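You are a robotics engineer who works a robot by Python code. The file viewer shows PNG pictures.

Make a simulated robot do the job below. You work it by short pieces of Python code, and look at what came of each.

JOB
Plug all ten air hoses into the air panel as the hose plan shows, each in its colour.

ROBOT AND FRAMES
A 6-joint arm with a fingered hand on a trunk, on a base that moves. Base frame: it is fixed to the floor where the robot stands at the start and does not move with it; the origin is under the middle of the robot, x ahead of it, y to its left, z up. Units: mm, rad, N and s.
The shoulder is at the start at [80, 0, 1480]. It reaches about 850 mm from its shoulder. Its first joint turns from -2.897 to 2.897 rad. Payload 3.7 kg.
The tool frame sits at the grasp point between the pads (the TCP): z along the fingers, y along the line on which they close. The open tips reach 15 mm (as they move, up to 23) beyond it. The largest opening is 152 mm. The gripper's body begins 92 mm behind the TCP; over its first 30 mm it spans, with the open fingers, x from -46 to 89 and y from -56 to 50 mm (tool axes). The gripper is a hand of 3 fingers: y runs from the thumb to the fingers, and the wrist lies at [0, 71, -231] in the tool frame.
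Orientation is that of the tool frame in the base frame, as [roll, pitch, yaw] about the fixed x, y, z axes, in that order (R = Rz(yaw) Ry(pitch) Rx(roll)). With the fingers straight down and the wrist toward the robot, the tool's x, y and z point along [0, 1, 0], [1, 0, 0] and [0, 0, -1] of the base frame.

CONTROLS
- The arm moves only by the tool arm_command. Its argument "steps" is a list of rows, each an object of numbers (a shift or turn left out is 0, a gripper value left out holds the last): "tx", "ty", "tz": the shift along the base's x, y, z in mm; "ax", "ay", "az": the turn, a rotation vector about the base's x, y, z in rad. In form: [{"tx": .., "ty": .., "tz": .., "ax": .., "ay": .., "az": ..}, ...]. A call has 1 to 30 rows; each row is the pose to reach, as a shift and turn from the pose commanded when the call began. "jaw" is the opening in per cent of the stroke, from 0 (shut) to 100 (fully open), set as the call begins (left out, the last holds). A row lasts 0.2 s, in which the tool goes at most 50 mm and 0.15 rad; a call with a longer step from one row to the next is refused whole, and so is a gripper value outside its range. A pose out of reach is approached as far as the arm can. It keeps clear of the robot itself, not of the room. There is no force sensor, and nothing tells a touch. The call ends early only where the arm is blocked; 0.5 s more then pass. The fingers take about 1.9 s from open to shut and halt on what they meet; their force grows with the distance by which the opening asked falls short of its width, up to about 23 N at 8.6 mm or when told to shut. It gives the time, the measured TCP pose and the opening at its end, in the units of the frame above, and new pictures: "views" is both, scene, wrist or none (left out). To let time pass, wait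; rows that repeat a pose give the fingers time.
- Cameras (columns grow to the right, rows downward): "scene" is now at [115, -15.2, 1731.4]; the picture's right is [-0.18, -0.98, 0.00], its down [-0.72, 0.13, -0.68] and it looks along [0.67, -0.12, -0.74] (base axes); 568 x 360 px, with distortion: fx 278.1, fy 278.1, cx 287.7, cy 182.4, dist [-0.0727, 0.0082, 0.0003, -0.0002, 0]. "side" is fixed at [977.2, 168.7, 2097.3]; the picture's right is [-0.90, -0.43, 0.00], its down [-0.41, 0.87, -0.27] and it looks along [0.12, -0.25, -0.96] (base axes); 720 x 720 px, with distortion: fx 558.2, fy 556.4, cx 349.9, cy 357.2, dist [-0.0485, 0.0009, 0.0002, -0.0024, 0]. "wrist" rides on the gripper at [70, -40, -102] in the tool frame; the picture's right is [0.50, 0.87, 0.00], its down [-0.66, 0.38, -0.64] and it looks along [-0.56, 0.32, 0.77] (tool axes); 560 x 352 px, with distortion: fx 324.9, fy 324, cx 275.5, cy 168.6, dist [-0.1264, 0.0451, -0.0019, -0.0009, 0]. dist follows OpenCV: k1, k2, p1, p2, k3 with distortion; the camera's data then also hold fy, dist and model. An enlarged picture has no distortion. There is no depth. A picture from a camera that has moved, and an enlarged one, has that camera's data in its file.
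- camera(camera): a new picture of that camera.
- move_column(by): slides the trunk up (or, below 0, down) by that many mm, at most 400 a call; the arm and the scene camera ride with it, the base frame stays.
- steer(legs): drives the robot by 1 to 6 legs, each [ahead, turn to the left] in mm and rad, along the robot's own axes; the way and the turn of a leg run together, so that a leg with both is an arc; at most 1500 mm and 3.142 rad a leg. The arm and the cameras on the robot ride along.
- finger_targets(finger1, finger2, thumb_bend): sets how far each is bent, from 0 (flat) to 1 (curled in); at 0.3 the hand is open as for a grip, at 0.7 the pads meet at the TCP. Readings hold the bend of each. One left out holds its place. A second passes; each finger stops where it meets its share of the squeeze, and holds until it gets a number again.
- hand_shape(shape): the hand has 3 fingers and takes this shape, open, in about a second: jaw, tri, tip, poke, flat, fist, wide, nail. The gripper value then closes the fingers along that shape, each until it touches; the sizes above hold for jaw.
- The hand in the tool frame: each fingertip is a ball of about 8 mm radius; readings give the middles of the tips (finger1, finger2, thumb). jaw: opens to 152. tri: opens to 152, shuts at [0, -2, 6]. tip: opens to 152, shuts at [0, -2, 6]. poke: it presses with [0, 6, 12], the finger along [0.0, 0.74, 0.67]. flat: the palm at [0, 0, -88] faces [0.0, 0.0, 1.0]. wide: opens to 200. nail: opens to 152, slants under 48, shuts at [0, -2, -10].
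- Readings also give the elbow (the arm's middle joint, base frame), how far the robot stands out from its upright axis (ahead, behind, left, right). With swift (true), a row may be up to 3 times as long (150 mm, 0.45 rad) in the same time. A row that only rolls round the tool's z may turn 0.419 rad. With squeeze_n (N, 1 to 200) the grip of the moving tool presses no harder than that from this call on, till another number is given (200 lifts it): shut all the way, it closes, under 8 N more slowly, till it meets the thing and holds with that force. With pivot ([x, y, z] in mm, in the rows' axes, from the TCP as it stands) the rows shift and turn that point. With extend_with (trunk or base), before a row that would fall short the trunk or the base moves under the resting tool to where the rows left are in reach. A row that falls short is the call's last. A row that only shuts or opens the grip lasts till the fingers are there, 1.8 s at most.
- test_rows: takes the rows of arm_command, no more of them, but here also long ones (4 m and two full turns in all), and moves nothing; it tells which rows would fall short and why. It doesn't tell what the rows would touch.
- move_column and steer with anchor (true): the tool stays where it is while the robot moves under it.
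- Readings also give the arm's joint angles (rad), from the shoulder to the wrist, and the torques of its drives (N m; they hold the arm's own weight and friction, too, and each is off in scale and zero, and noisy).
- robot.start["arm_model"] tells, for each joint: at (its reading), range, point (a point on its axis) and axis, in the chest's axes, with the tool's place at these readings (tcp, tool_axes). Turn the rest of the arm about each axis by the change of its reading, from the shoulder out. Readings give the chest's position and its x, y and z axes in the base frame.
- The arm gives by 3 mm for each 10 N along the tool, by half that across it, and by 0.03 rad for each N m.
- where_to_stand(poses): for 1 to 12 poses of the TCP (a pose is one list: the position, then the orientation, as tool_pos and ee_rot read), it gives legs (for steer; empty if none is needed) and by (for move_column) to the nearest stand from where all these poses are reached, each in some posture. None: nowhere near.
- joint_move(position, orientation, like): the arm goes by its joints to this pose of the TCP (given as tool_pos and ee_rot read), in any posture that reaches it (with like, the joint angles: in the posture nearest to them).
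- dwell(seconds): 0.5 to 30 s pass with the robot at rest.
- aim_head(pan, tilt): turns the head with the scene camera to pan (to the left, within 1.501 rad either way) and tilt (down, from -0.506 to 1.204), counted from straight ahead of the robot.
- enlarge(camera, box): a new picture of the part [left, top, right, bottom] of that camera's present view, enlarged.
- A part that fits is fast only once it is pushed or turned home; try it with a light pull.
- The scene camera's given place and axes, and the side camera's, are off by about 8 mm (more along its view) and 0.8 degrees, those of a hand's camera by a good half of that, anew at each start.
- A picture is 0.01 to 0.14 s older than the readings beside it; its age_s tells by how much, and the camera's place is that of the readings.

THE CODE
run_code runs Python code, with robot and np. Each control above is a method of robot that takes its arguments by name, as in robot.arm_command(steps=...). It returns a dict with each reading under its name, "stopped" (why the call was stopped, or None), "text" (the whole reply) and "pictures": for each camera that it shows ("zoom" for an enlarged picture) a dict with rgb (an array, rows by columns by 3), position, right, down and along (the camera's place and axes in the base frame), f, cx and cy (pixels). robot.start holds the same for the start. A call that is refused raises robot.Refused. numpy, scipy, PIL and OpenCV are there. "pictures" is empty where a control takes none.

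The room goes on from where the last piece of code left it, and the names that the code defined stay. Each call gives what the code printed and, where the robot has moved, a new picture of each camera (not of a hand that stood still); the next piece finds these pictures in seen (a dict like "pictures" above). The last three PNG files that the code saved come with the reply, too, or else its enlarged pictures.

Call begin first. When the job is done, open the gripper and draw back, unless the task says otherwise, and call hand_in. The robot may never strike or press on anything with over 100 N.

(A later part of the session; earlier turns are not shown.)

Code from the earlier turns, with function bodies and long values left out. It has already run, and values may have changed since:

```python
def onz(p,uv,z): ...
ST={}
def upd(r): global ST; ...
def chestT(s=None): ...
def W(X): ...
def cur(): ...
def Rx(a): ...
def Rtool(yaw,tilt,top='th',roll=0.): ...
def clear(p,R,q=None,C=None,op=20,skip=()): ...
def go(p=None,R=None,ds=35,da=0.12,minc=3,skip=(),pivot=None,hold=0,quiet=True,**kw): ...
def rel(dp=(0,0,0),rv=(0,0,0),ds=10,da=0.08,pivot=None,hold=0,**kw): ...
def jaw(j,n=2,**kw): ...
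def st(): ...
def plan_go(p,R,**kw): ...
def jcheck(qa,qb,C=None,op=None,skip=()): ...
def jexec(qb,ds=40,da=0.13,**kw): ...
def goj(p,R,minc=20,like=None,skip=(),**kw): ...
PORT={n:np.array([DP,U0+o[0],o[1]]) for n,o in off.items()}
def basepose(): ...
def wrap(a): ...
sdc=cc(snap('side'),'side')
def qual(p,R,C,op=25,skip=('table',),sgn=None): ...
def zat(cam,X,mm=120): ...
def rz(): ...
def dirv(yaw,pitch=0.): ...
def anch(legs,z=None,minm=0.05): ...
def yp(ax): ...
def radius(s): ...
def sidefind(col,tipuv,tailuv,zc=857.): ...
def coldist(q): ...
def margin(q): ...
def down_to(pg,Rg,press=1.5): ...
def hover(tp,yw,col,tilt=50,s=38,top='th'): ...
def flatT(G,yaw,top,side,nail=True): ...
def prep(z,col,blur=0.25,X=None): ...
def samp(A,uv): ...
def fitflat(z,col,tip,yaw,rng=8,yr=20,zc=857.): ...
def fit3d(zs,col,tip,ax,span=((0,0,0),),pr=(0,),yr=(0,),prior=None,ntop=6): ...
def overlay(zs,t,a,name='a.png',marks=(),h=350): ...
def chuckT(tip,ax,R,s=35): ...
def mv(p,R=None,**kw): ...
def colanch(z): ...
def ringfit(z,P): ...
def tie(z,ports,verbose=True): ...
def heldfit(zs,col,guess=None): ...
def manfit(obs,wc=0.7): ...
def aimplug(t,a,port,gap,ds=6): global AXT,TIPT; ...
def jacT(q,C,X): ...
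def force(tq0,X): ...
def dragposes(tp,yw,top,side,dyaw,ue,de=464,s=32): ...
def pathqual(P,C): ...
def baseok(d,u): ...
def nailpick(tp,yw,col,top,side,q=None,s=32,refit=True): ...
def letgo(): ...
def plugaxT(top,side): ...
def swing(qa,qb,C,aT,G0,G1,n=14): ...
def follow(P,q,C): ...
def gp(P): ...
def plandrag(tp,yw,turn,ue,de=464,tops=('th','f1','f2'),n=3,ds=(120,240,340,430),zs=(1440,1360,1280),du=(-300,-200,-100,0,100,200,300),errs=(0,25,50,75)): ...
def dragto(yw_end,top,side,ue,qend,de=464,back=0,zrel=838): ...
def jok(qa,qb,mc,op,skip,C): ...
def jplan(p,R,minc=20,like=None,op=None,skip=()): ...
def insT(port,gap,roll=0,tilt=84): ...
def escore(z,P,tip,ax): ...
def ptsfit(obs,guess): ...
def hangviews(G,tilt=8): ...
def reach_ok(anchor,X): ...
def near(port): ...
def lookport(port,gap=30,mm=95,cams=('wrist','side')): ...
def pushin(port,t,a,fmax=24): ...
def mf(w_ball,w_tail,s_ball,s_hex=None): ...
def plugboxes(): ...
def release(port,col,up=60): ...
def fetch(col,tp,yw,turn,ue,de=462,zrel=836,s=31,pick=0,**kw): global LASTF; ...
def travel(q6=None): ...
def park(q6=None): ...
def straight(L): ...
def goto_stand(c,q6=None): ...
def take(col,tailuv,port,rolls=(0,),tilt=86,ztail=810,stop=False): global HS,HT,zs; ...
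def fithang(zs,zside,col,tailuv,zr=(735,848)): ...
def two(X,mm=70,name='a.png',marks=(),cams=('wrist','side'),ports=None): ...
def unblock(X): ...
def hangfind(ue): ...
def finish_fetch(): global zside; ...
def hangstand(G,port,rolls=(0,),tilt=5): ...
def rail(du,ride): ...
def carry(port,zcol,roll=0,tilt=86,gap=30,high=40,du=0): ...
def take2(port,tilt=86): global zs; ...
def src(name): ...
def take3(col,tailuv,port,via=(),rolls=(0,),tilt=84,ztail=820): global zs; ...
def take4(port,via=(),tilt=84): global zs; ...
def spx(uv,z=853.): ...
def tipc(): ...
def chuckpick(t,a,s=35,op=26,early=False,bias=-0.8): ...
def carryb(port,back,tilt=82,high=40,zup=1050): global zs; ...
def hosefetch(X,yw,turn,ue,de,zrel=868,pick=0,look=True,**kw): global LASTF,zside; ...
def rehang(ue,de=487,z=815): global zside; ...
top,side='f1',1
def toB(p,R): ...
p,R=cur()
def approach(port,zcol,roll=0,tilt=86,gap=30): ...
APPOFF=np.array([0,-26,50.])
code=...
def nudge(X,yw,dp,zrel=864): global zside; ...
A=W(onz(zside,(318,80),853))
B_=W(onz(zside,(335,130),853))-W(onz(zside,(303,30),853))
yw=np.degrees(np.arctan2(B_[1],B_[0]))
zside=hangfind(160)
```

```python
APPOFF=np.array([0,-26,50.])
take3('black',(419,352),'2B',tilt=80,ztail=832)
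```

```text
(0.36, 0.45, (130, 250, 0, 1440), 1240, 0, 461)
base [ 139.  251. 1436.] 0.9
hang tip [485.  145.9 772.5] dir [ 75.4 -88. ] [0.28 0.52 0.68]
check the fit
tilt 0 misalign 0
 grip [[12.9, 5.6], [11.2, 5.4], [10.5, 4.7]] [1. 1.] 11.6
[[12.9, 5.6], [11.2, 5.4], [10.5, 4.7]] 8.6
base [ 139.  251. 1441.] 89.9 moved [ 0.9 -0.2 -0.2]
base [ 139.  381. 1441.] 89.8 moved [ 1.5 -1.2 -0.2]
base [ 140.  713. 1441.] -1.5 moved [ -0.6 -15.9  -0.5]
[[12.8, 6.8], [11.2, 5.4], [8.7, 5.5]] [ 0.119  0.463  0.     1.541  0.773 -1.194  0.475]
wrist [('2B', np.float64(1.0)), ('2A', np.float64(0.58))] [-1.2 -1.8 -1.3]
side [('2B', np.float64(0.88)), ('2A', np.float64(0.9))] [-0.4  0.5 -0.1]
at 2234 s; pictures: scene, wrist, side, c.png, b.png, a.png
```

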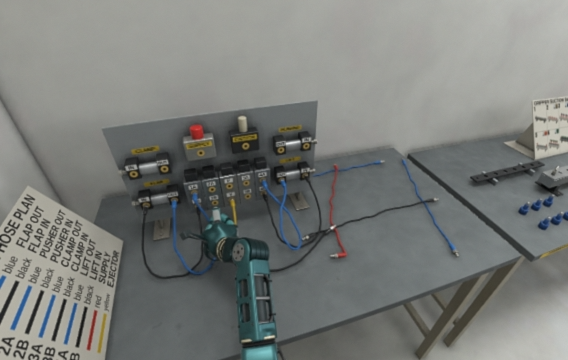

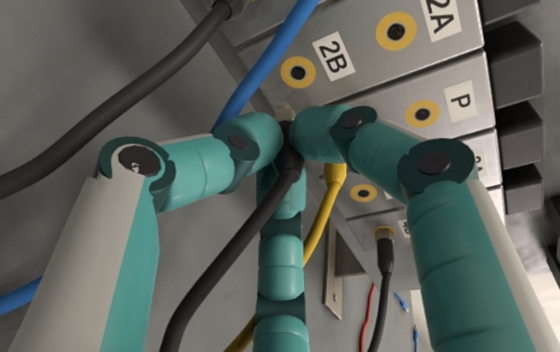

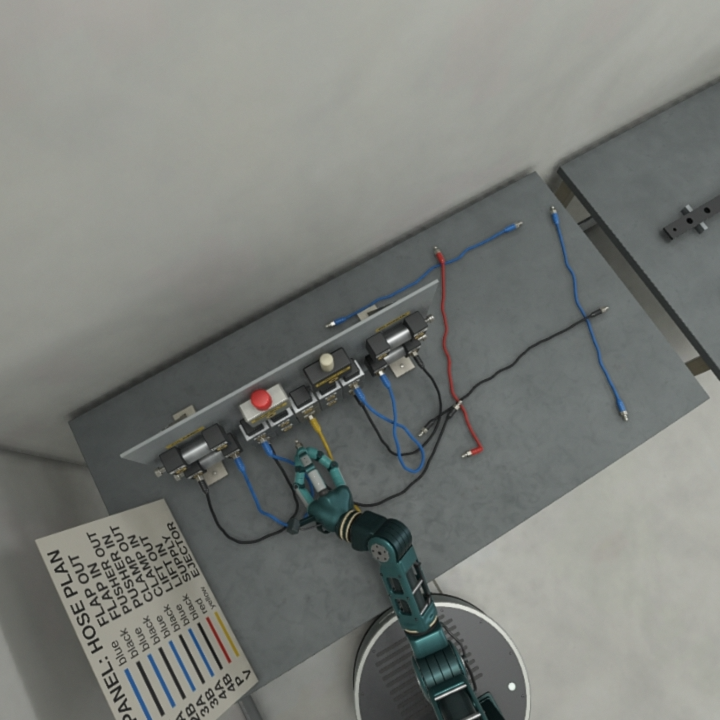

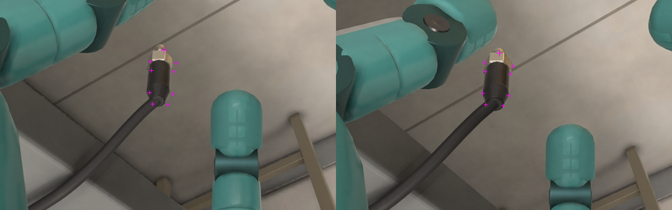

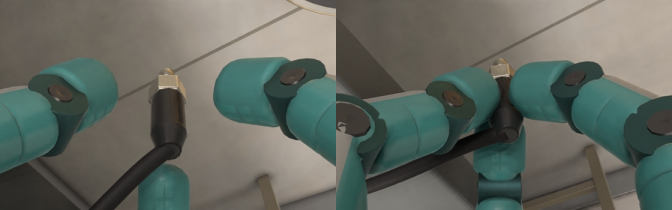

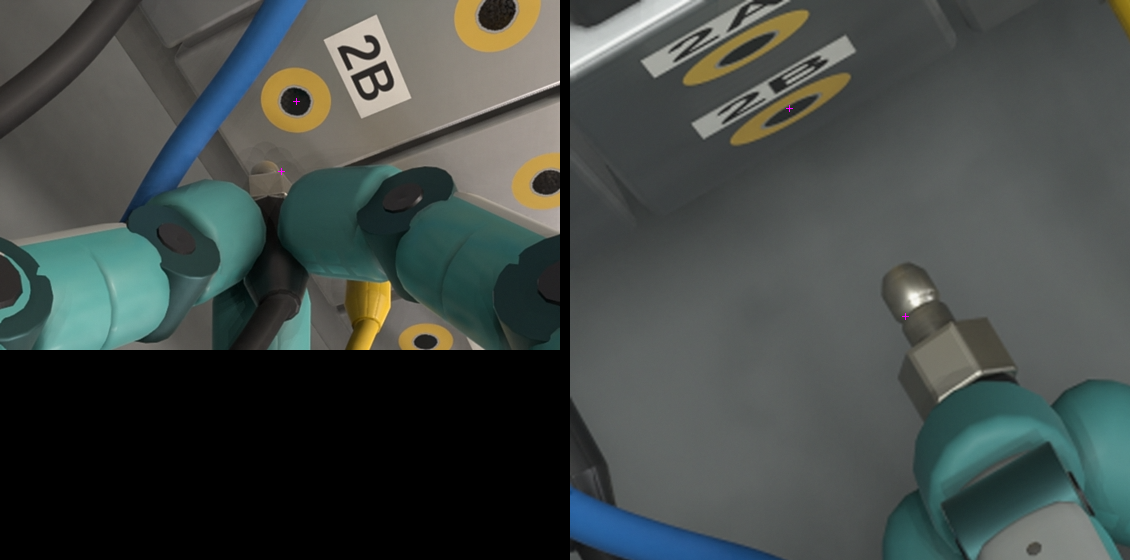

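```python
print(ST['bend'])
t,a=mf((264,174),(280,306),(908,290),(941,347)); ok=pushin('2B',t,a)
print(ok,rz())
if ok:
    release('2B','black'); park(0)
```

```text
[0.68, 0.69, 0.68]
tip [917.2 709.2 948.2] dir [  2.9 -11.5] s 37.6 off [-0.1  1.6 -0.3] rel tool 3.2 res [ 0.1  0.3 -0.4 -0.1 -0.  -0.1  0.1  0.1]
push [(-5.5, -3), (-0.7, 5), (3.0, 0), (2.5, 7), (6.2, 7), (6.5, 10), (7.9, 16), (7.5, 15), (9.7, 16), (13.9, 14), (14.1, 17), (14.5, 25)] lat [-0.1 -0.8] [0.1 2. ]
pull [(13.8, 7), (13.6, 4), (12.4, -2), (12.0, -7), (11.6, -14)]
True [[12.9, 5.8], [11.7, 6.0], [9.0, 4.5]]
at 2259 s; pictures: scene, wrist, side, c.png
```

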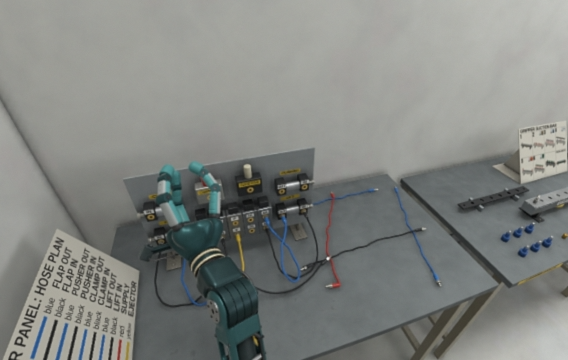

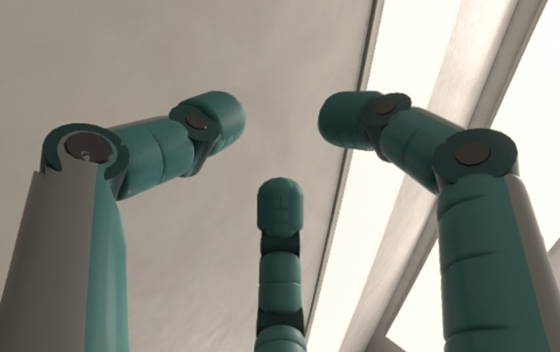

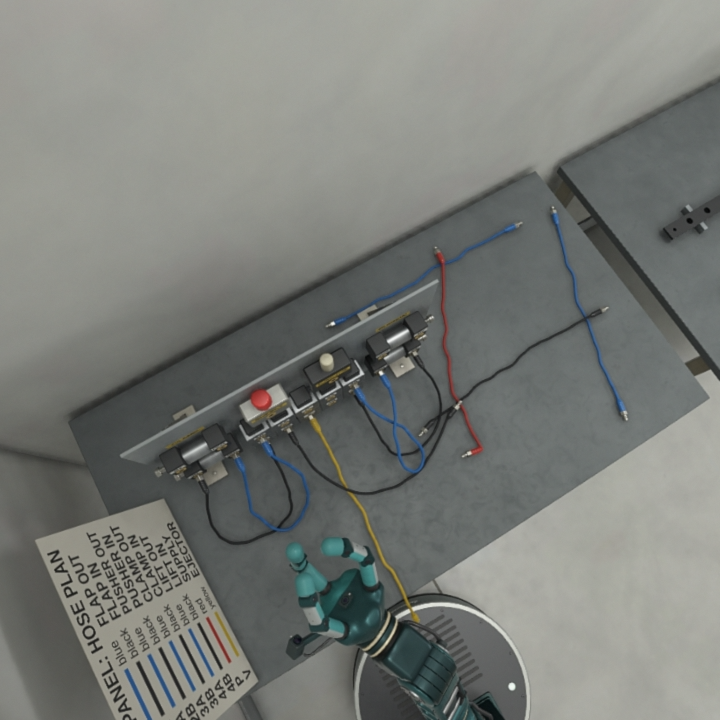

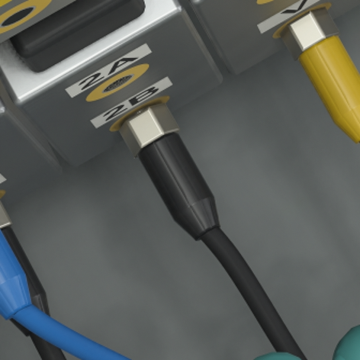

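```python
tp,yw,sc=sidefind('red',(463,456),(481,450));print(tp,yw,sc)
turn=float(np.degrees(wrap(np.radians(180-yw))))
pl=plandrag(tp,yw,turn,365,de=468,ds=(120,200,260),errs=(0,25,50,75))
z=robot.enlarge(camera='side',box=[400,370,500,470])
```

```text
[714.116 416.124 857.   ] 80.99245110272042 0.92
(0.3, 'f2', 1, 74, (260, 191, 0, 1440), 0)
(0.3, 'th', -1, 49, (260, 91, 0, 1440), 0)
(0.3, 'th', -1, 49, (260, 91, 0, 1360), 0)
at 2259 s; pictures: 1788_zoom.png, 1789_zoom.png
```

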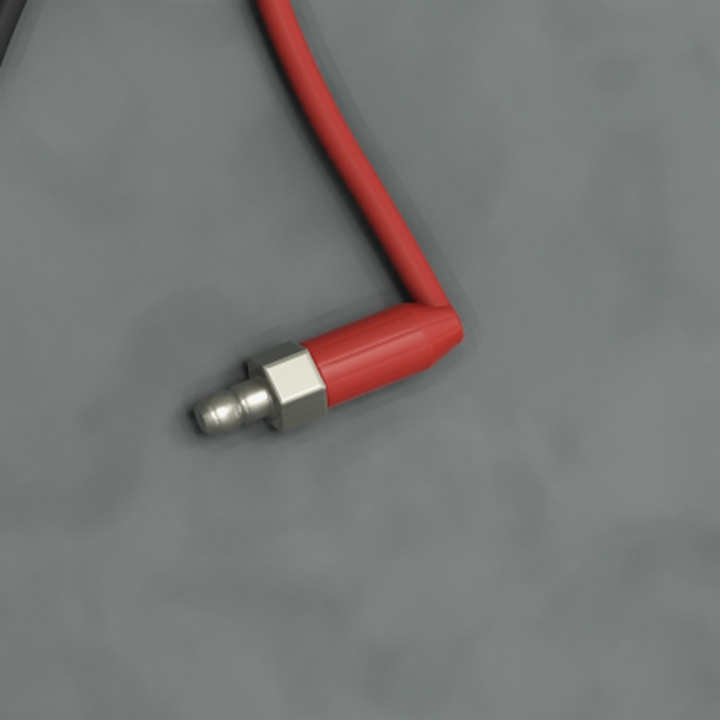

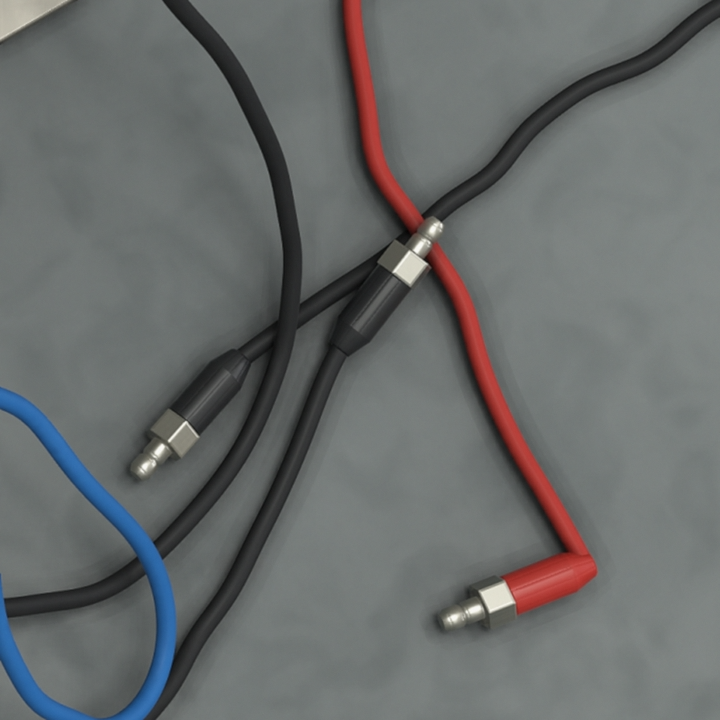

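```python
fetch('red',tp,yw,turn,375,de=470,s=30,ds=(120,200,260),sides=(-1,),errs=(0,25,50))
```

```text
(0.3, 'th', -1, 49, (260, 96, 0, 1440), 0)
(0.3, 'th', -1, 49, (260, 96, 0, 1360), 0)
(0.11, 'th', -1, 74, (260, 696, 0, 1440), 130)
base [ 209.   96. 1440.] 1.6
wrist fit [-1.  -1.1  0. ] 0.5 0.96
tips [857.3 856.8 857.4] [[15.9, -11.4], [15.5, -10.7], [17.8, -10.6]]
at edge [[15.9, -11.4], [15.5, -10.7], [17.8, -10.6]]
at 2313 s; pictures: scene, wrist, side, a.png, c.png
```

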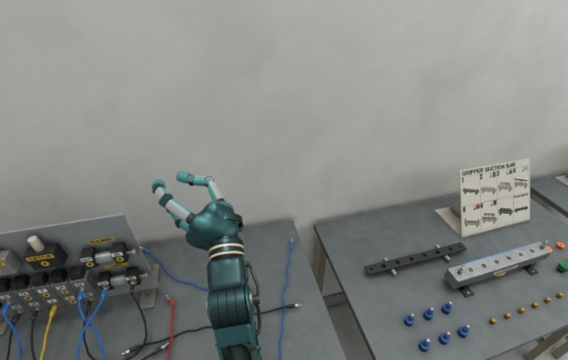

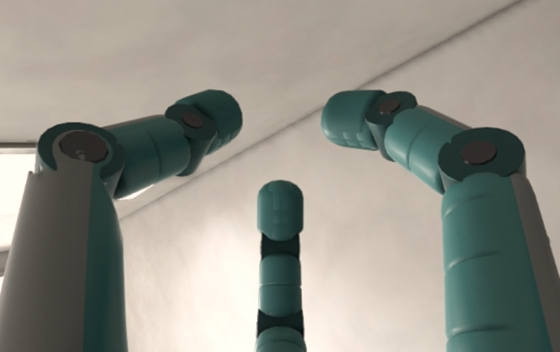

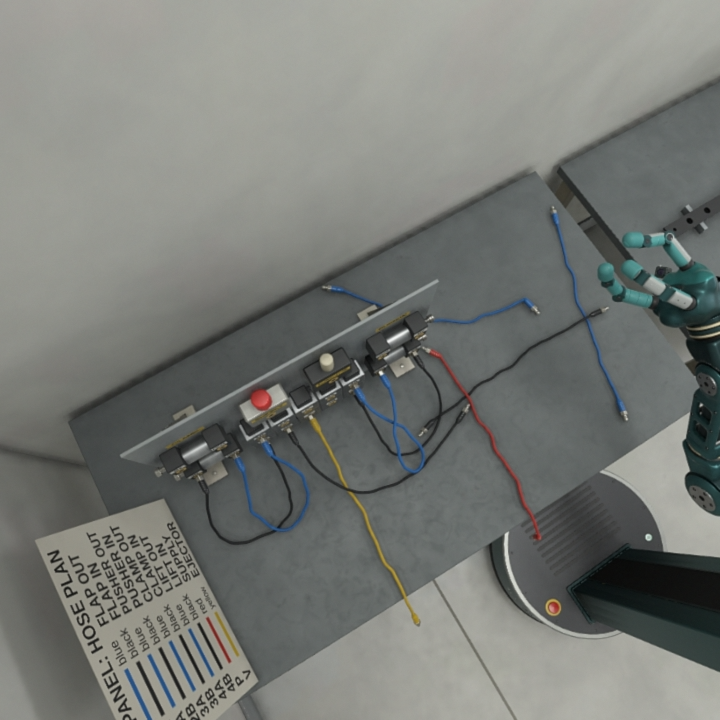

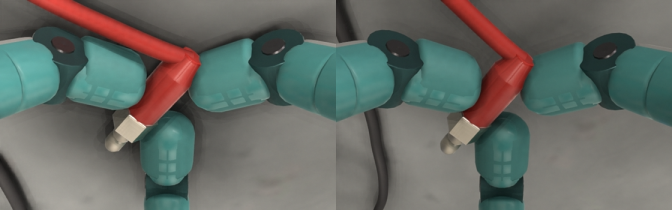

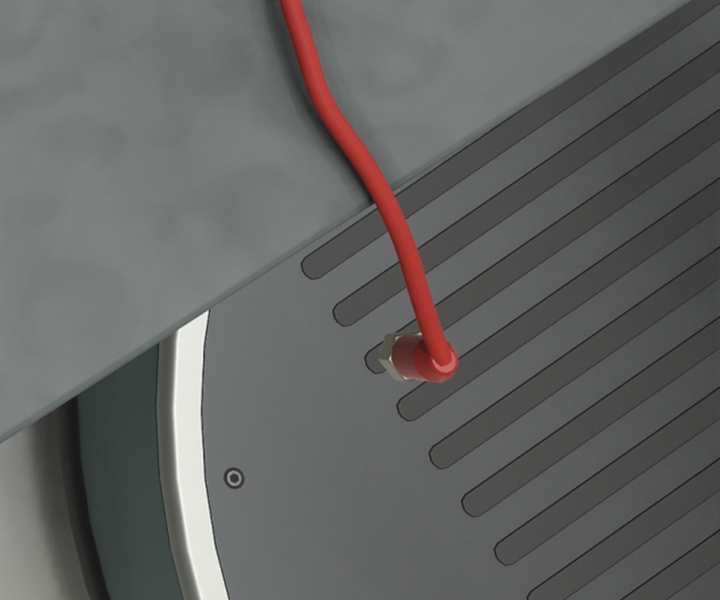

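```python
code='''
PULL=0
def carry(port,zcol,roll=0,tilt=86,gap=30,high=40,du=0):
    p0,R0=cur();Rv=Rtool(180,3,'f1')
    go([500,p0[1],905],Rv,ds=14,da=0.06,minc=0)
    c=plan_go([540,p0[1],965],Rv)
    if c['ok'] and c['margin']>0.03:go([540,p0[1],965],Rv,ds=16)
    P=PORT[port];R=Rx(np.radians(roll))@Rtool(0,tilt-8,'f1');b,h=basepose();o=dirv(np.degrees(h))*PULL
    if PULL:straight(-PULL)
    if du:
        um=b[1]+(130 if du>0 else 40)
        goj(np.array([745,um,max(P[2]+high,1130 if high else 1050)])-o,R,ds=22,da=0.1)
        if PULL:straight(PULL)
        ride=float(np.clip(P[1]-um,min(du,0),max(du,0)));ride=max(ride,du-170) if du>0 else ride
        rail(du,ride);pm=np.array([745,P[1],max(P[2],1000)+high]);go(pm,R,ds=20)
    else:
        pm=np.array([745,(P[1]*2+p0[1])/3,max(P[2],1000)+high+(70 if PULL else 0)]);goj(pm-o,R,ds=22,da=0.1)
        if PULL:straight(PULL)
    approach(port,zcol,roll,tilt,gap)
'''
open('lib32.py','w').write(code);exec(code)
APPOFF=np.zeros(3);PULL=250
take3('red',(441,363),'P',tilt=82,ztail=825)
```

```text
(0.38, 0.45, (130, 458, 0, 1440), 1240, 0, 0)
base [ 130.  453. 1441.] 0.7
hang tip [478.1 357.6 775.6] dir [168.2 -86.4] [0.7  0.53 0.36]
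check the fit
tilt 4 misalign 0
 grip [[14.4, 5.1], [11.3, 6.3], [8.5, 4.8]] [1.7 3.1] 11.6
 grip [[10.9, 5.4], [14.0, 6.3], [10.6, 5.1]] [-1.7  1.1] 11.9
[[10.9, 5.4], [14.0, 6.3], [10.6, 5.1]] 8.3
[[10.9, 5.4], [14.8, 6.4], [9.3, 5.4]] [-0.304  0.581  0.     1.518  0.372 -1.025  0.899]
wrist [('P', np.float64(1.0))] [-0.7 -1.5 -0.2]
side [('P', np.float64(0.75))] [-0.2  0.7 -0.1]
at 2371 s; pictures: scene, wrist, side, c.png, b.png, a.png
```

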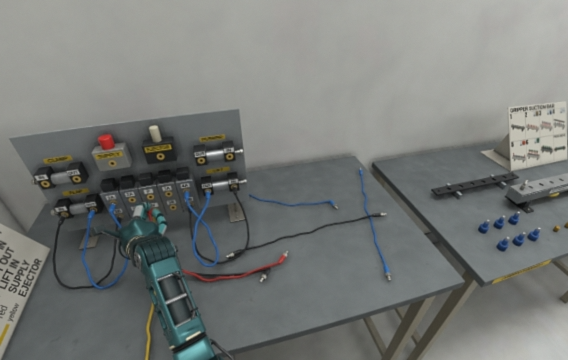

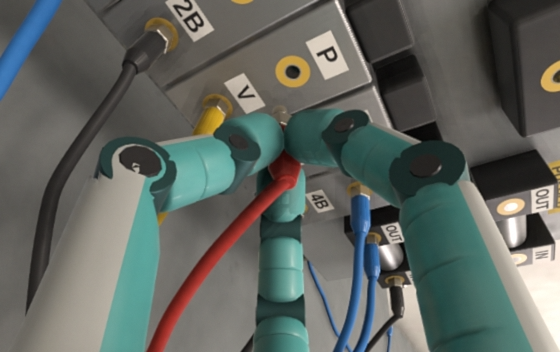

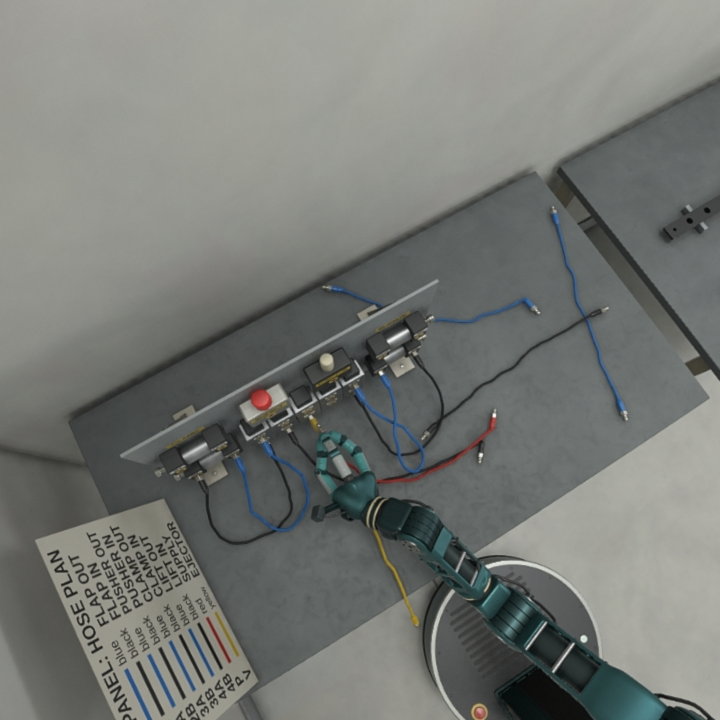

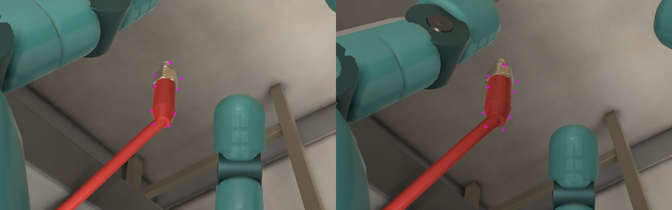

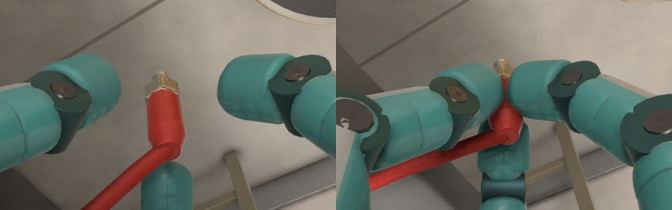

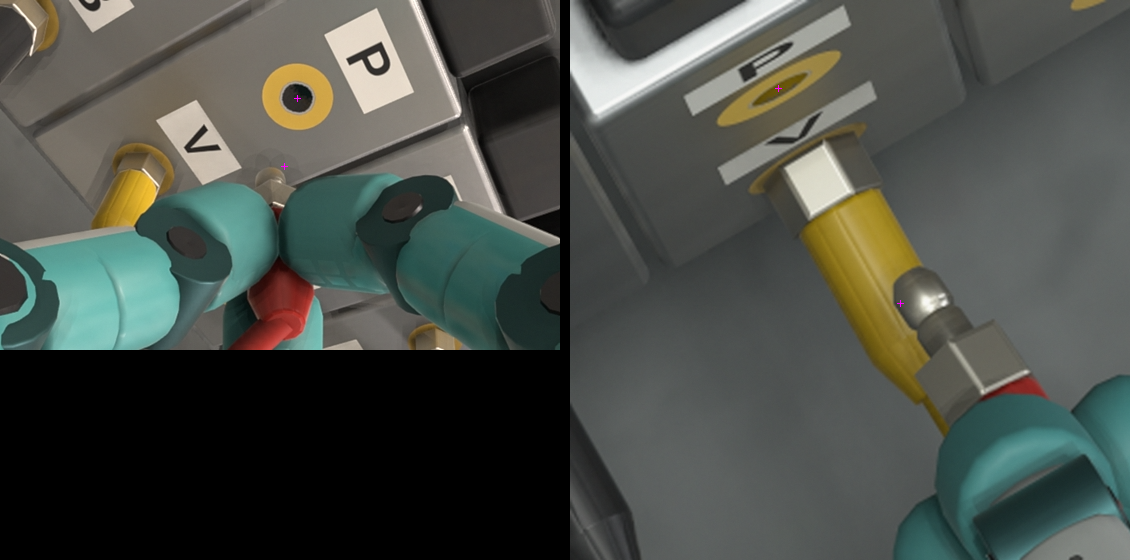

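```python
t,a=mf((270,181),(284,322),(922,296),(956,349)); ok=pushin('P',t,a)
print(ok,rz())
if ok:
    release('P','red'); park(0)
```

```text
tip [ 913.9  656.2 1002. ] dir [ 4.3 -9. ] s 37.7 off [-0.2  2.2 -0.3] rel tool 4.3 res [ 0.   0.2 -0.5 -0.4 -0.  -0.2  0.4  0.5]
push [(-2.6, 8), (1.2, 2), (3.2, 9), (3.5, 7), (6.3, 8), (6.7, 13), (7.6, 18), (9.0, 23), (10.0, 19), (13.6, 25)] lat [ 2.2 -0.1] [ 3.8 -0.9]
pull [(12.7, 9), (12.9, 2), (12.5, -3), (11.3, -10)]
True [[9.6, 4.2], [15.0, 6.0], [8.1, 5.1]]
at 2398 s; pictures: scene, wrist, side, c.png
```

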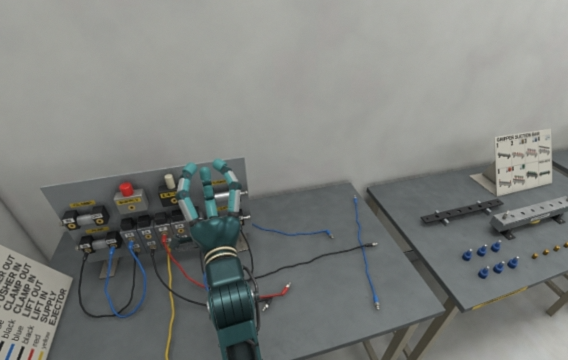

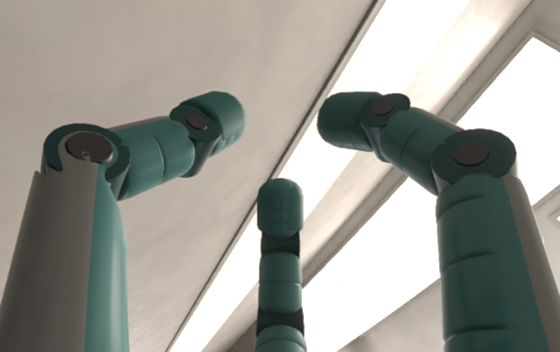

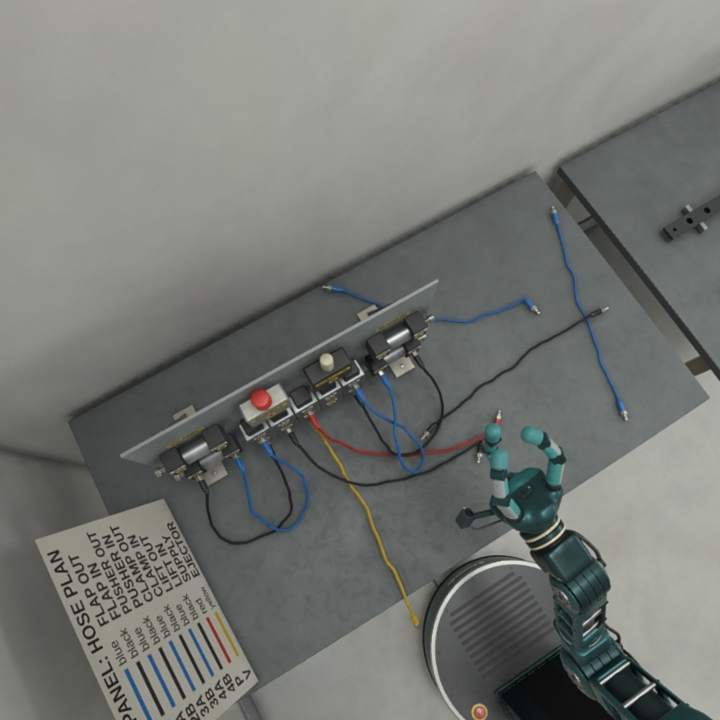

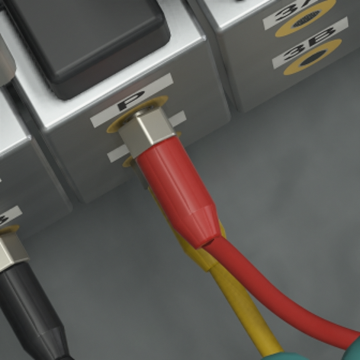

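```python
unblock(np.array([750,320,857.]))
z=robot.enlarge(camera='side',box=[400,380,520,500])
```

```text
at 2399 s; pictures: scene, wrist, side, 1887_zoom.png
```

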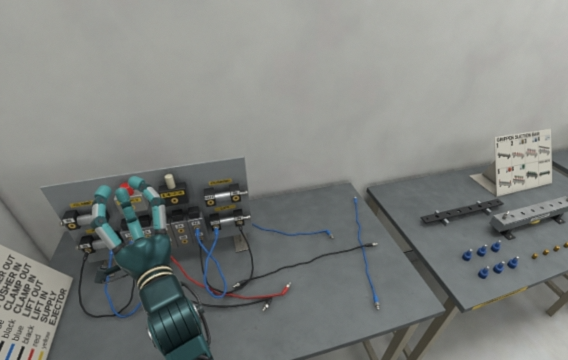

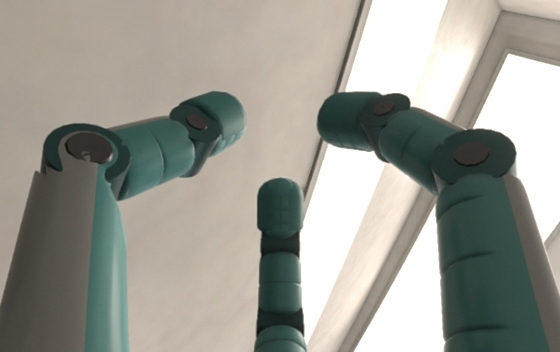

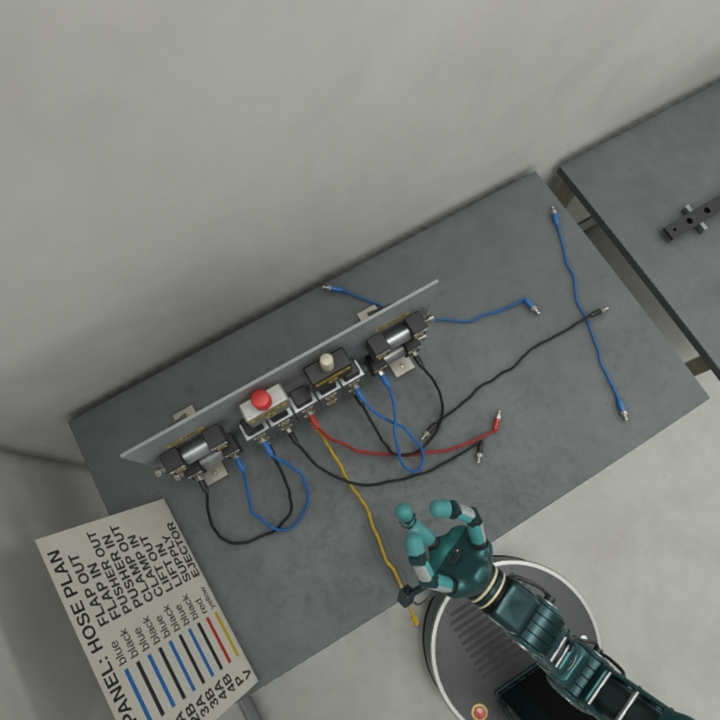

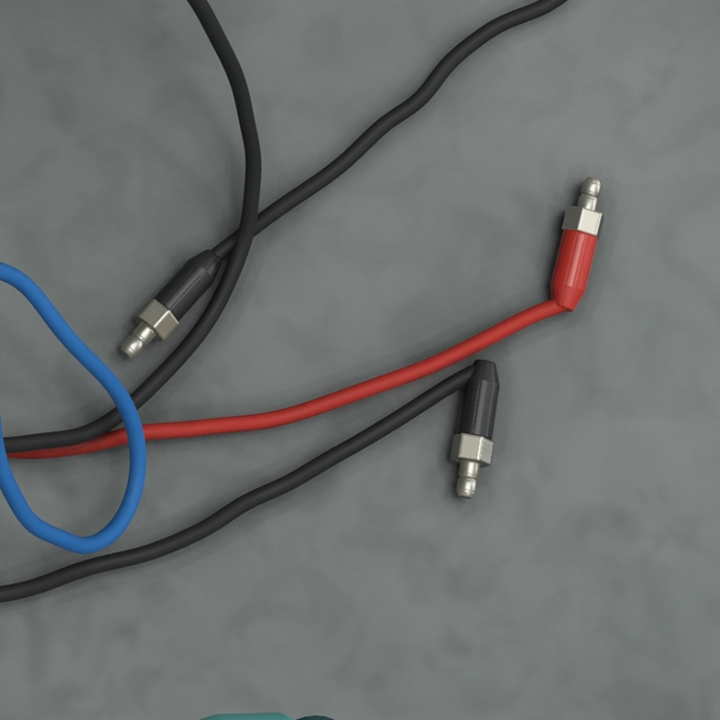

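```python
tp,yw,sc=sidefind('red',(498.7,409.5),(494.3,431));print(tp,yw,sc)
if sc>0.6: fetch('red',tp,yw,-180-yw,598,de=474,s=30,ds=(120,200,260,320),errs=(0,25,50,75))
```

```text
[758.806 284.624 857.   ] -45.85577644716642 0.97
(0.14, 'f2', 1, -134, (320, 241, 0, 1440), 0)
(0.13, 'f2', 1, -134, (260, 341, 0, 1440), 0)
(0.12, 'f2', 1, -134, (260, 241, 0, 1440), 0)
base [ 204.  240. 1439.] 0.8
wrist fit [-1.7  0.6  0. ] 1.4 0.81
tips [857.7 858.5 857.9] [[15.0, -10.5], [17.2, -10.9], [15.6, -11.0]]
at edge [[13.6, -12.1], [16.5, -11.5], [15.6, -11.0]]
at 2457 s; pictures: scene, wrist, side, a.png, c.png
```

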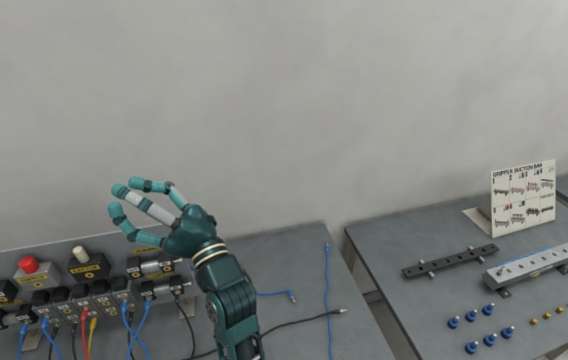

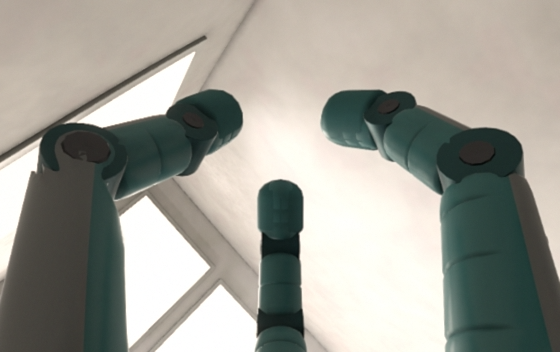

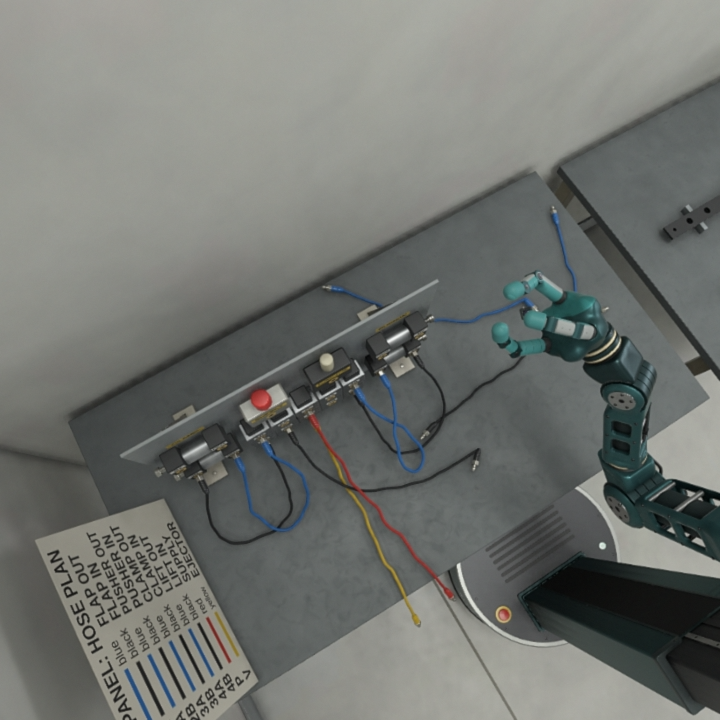

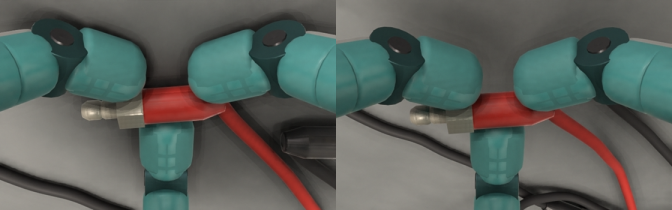

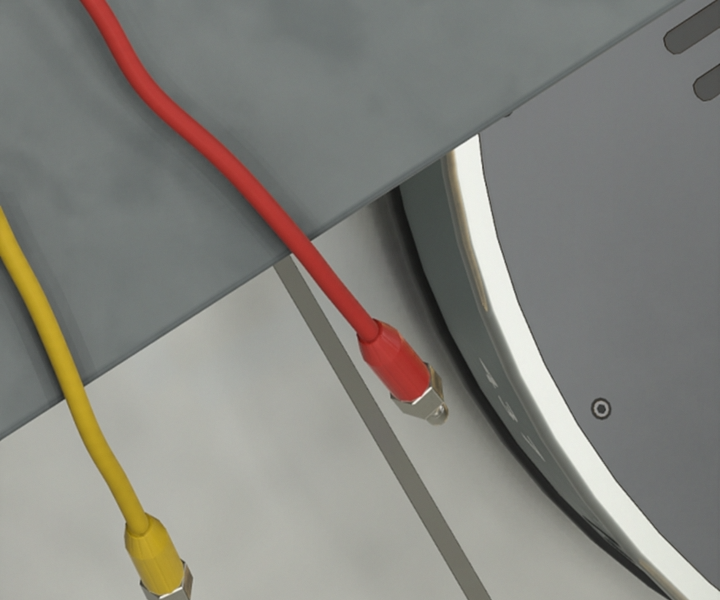

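```python
unblock(np.array([815,-60,857.]))
tp,yw,sc=sidefind('black',(607,309),(591,315));print(tp,yw,sc)
trail=W(onz(sdc,(436,422),855));print(trail,np.linalg.norm((tp-dirv(yw)*50.5-trail)[:2]))
turn=float(np.degrees(wrap(np.radians(180-yw))))
for ue in (40,80):
    pl=plandrag(tp,yw,turn,ue,de=470,ds=(240,280,340,400),du=(0,100,150,200,250,300),errs=(0,25,50),n=5)
```

```text
[827.574 -82.489 857.   ] -99.67803822855763 0.78
[807.417 421.903 855.   ] 455.51258704507734
(0.24, 'f2', -1, -55, (340, 129, 0, 1440), 210)
(0.29, 'f2', -1, -55, (400, 179, 0, 1440), 270)
(0.23, 'f2', -1, -55, (340, 229, 0, 1360), 210)
(0.25, 'f1', -1, -30, (322, 241, 1, 1360), 192)
(0.3, 'f2', -1, -30, (280, 79, 0, 1360), 150)
(0.29, 'f2', -1, -55, (400, 199, 0, 1440), 270)
(0.22, 'f2', -1, -55, (340, 199, 0, 1360), 210)
(0.26, 'f1', -1, -55, (400, 299, 0, 1440), 270)
(0.29, 'f2', -1, -30, (280, 99, 0, 1360), 150)
(0.15, 'f1', -1, -55, (322, 241, 1, 1440), 192)
at 2458 s; pictures: scene, wrist, side, 1927_zoom.png
```

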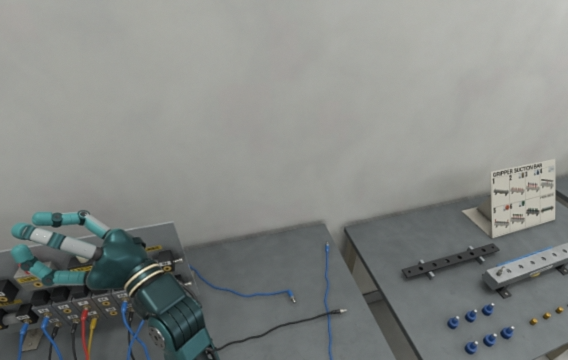

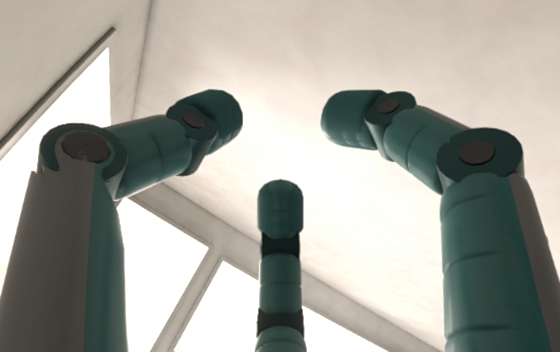

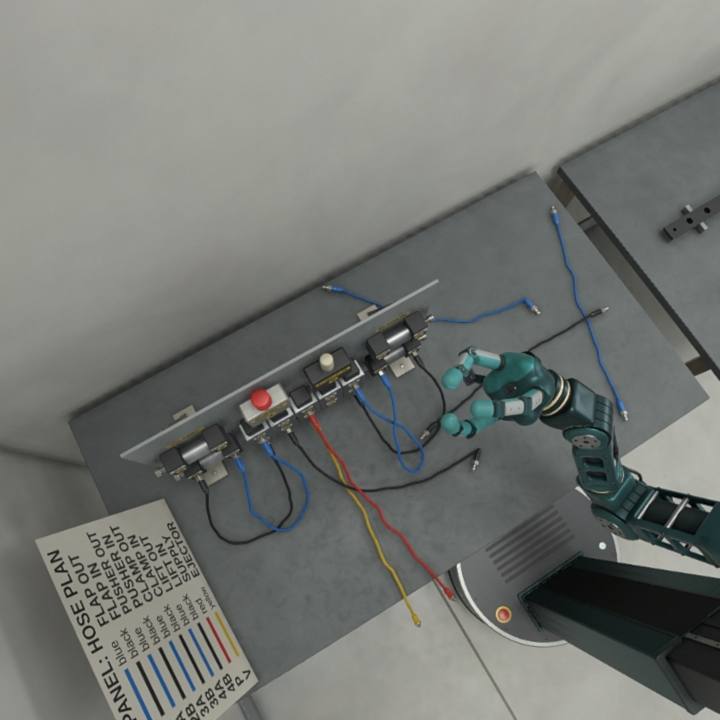

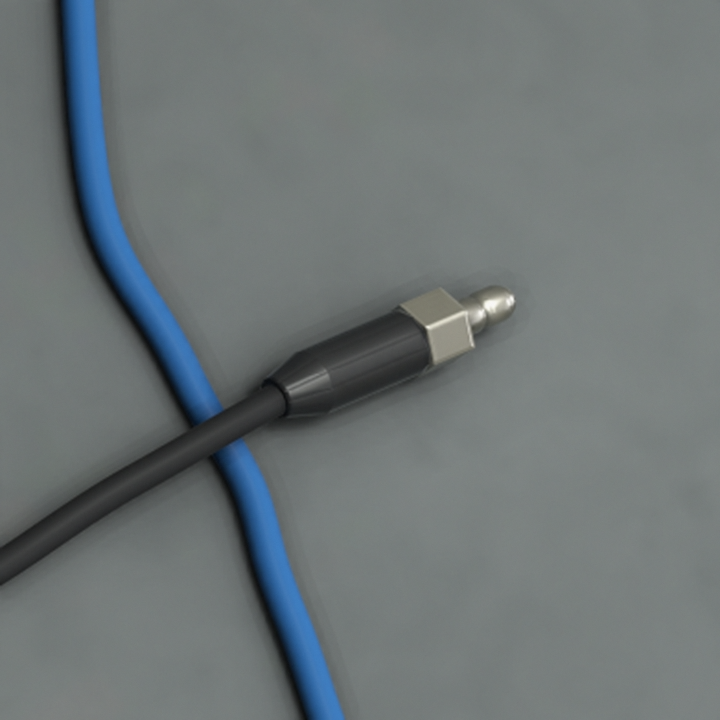

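```python
fetch('black',tp,yw,turn,42,de=474,s=29,ds=(340,),du=(150,200,250),errs=(0,25),tops=('f2','f1'))
```

```text
(0.23, 'f2', -1, -55, (340, 230, 0, 1360), 210)
(0.23, 'f2', -1, -55, (340, 130, 0, 1440), 210)
(0.15, 'f1', -1, -55, (322, 241, 1, 1439), 192)
wrist fit [ 2.2 -1.1  0. ] 3.1 0.77
tips [859.6 858.8 859.9] [[12.4, -10.3], [17.7, -10.5], [17.0, -11.9]]
at edge [[14.1, -11.7], [16.8, -9.9], [15.7, -11.4]]
at 2512 s; pictures: scene, wrist, side, a.png, c.png
```

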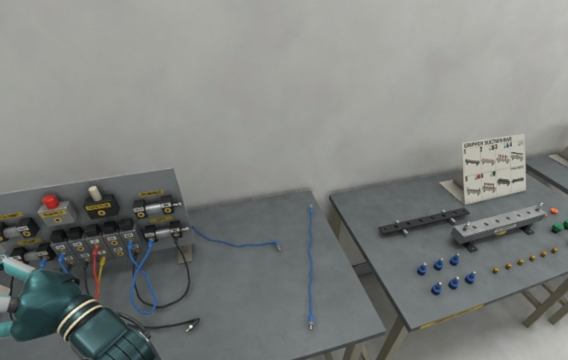

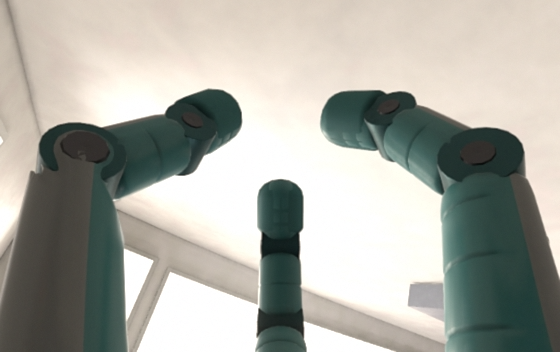

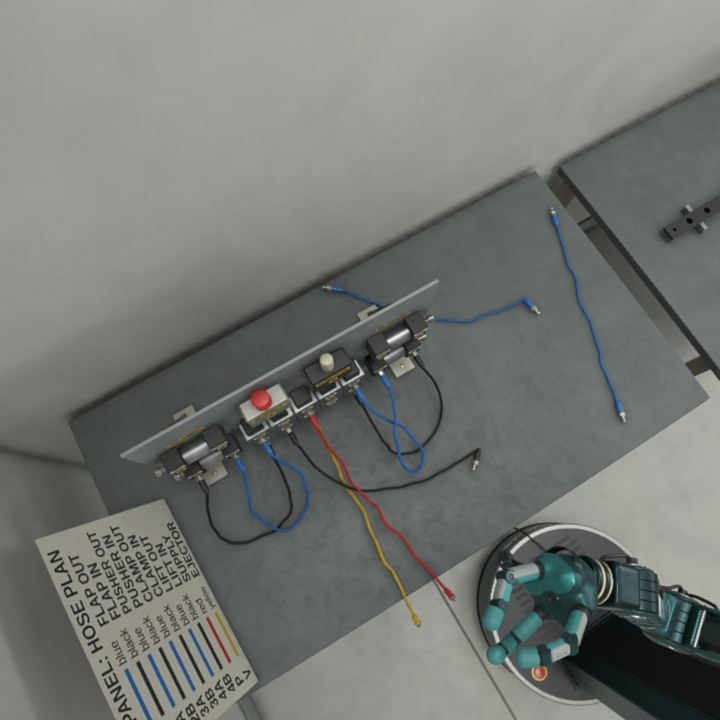

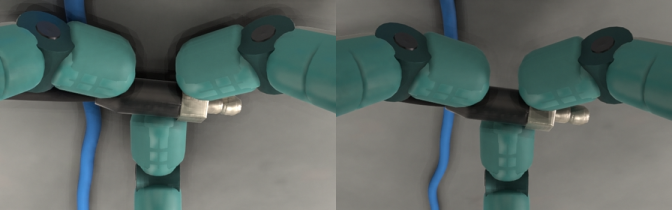

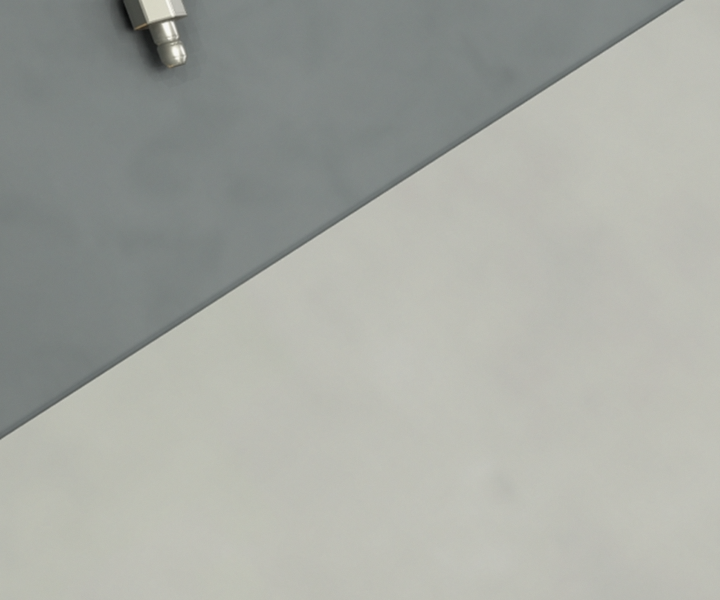

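```python
q=np.array(ST['joint angles']);q2=q.copy();q2[0]=1.0;print(q,jcheck(q,q2))
if jcheck(q,q2)[0]>30:jexec(q2)
print(basepose())
z1=robot.enlarge(camera='side',box=[450,480,670,700])
```

```text
[-0.599  0.202  0.     2.339  0.304 -0.559 -1.508] (254.7, 'table', 43)
(array([ 128.908,  237.784, 1399.1  ]), np.float64(0.014671938957824385))
at 2517 s; pictures: scene, wrist, side, 1966_zoom.png
```

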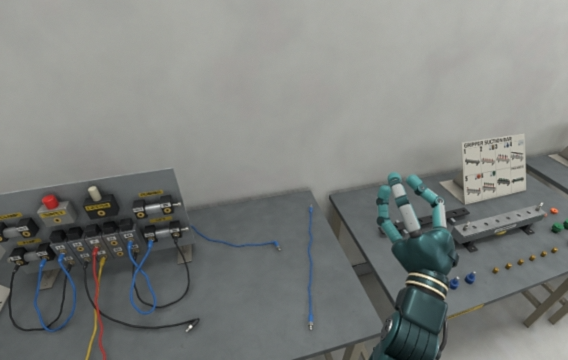

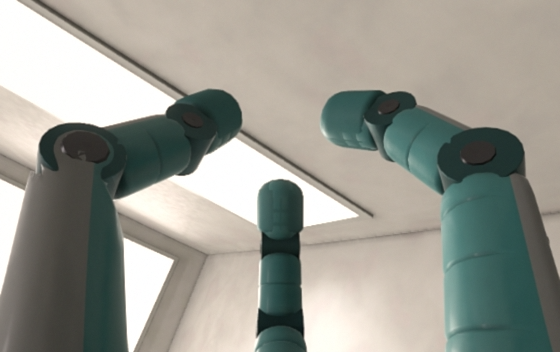

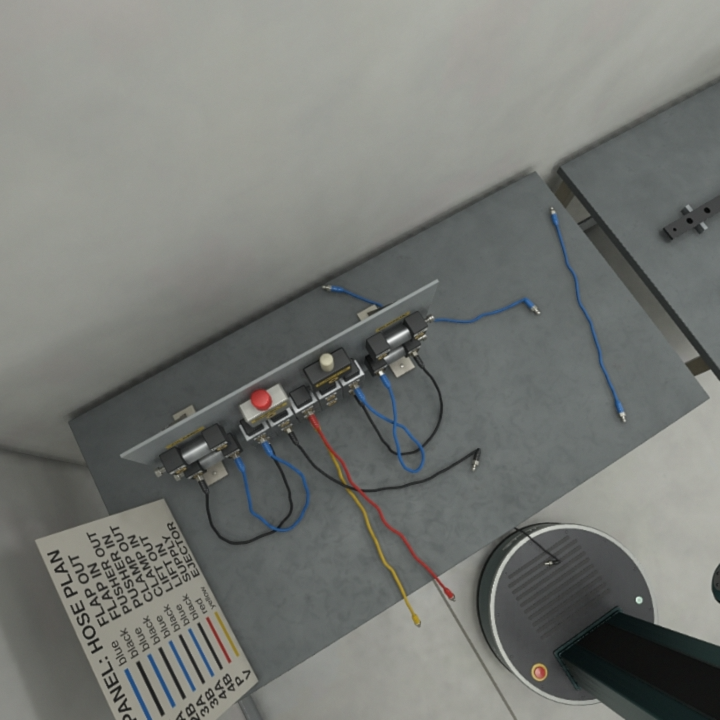

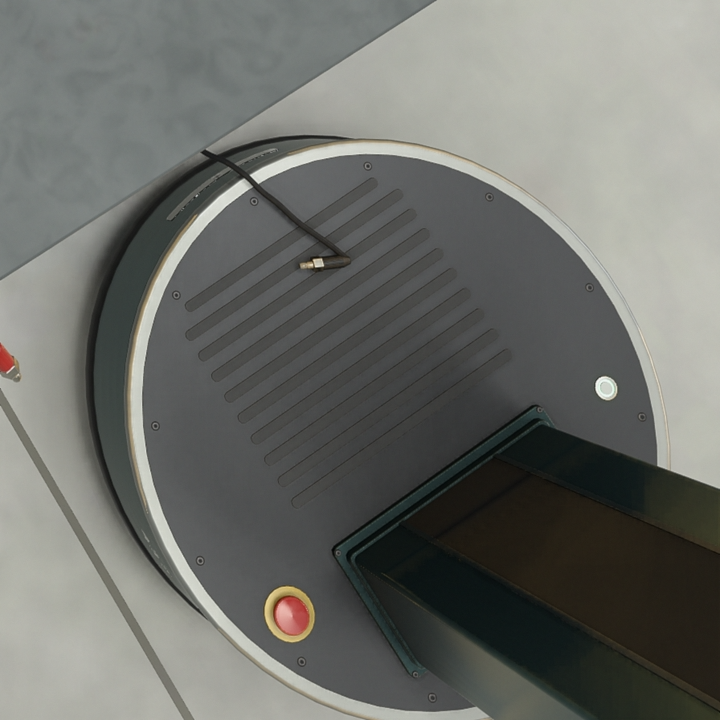

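```python
straight(-180);z1=zat('side',np.array([300,240,100.]),900);straight(-200);print(basepose())
z2=zat('side',np.array([200,240,100.]),900)
```

```text
(array([-249.571,  231.098, 1400.3  ]), np.float64(0.013950885105429394))
at 2523 s; pictures: scene, wrist, side, 1969_zoom.png, 1971_zoom.png
```

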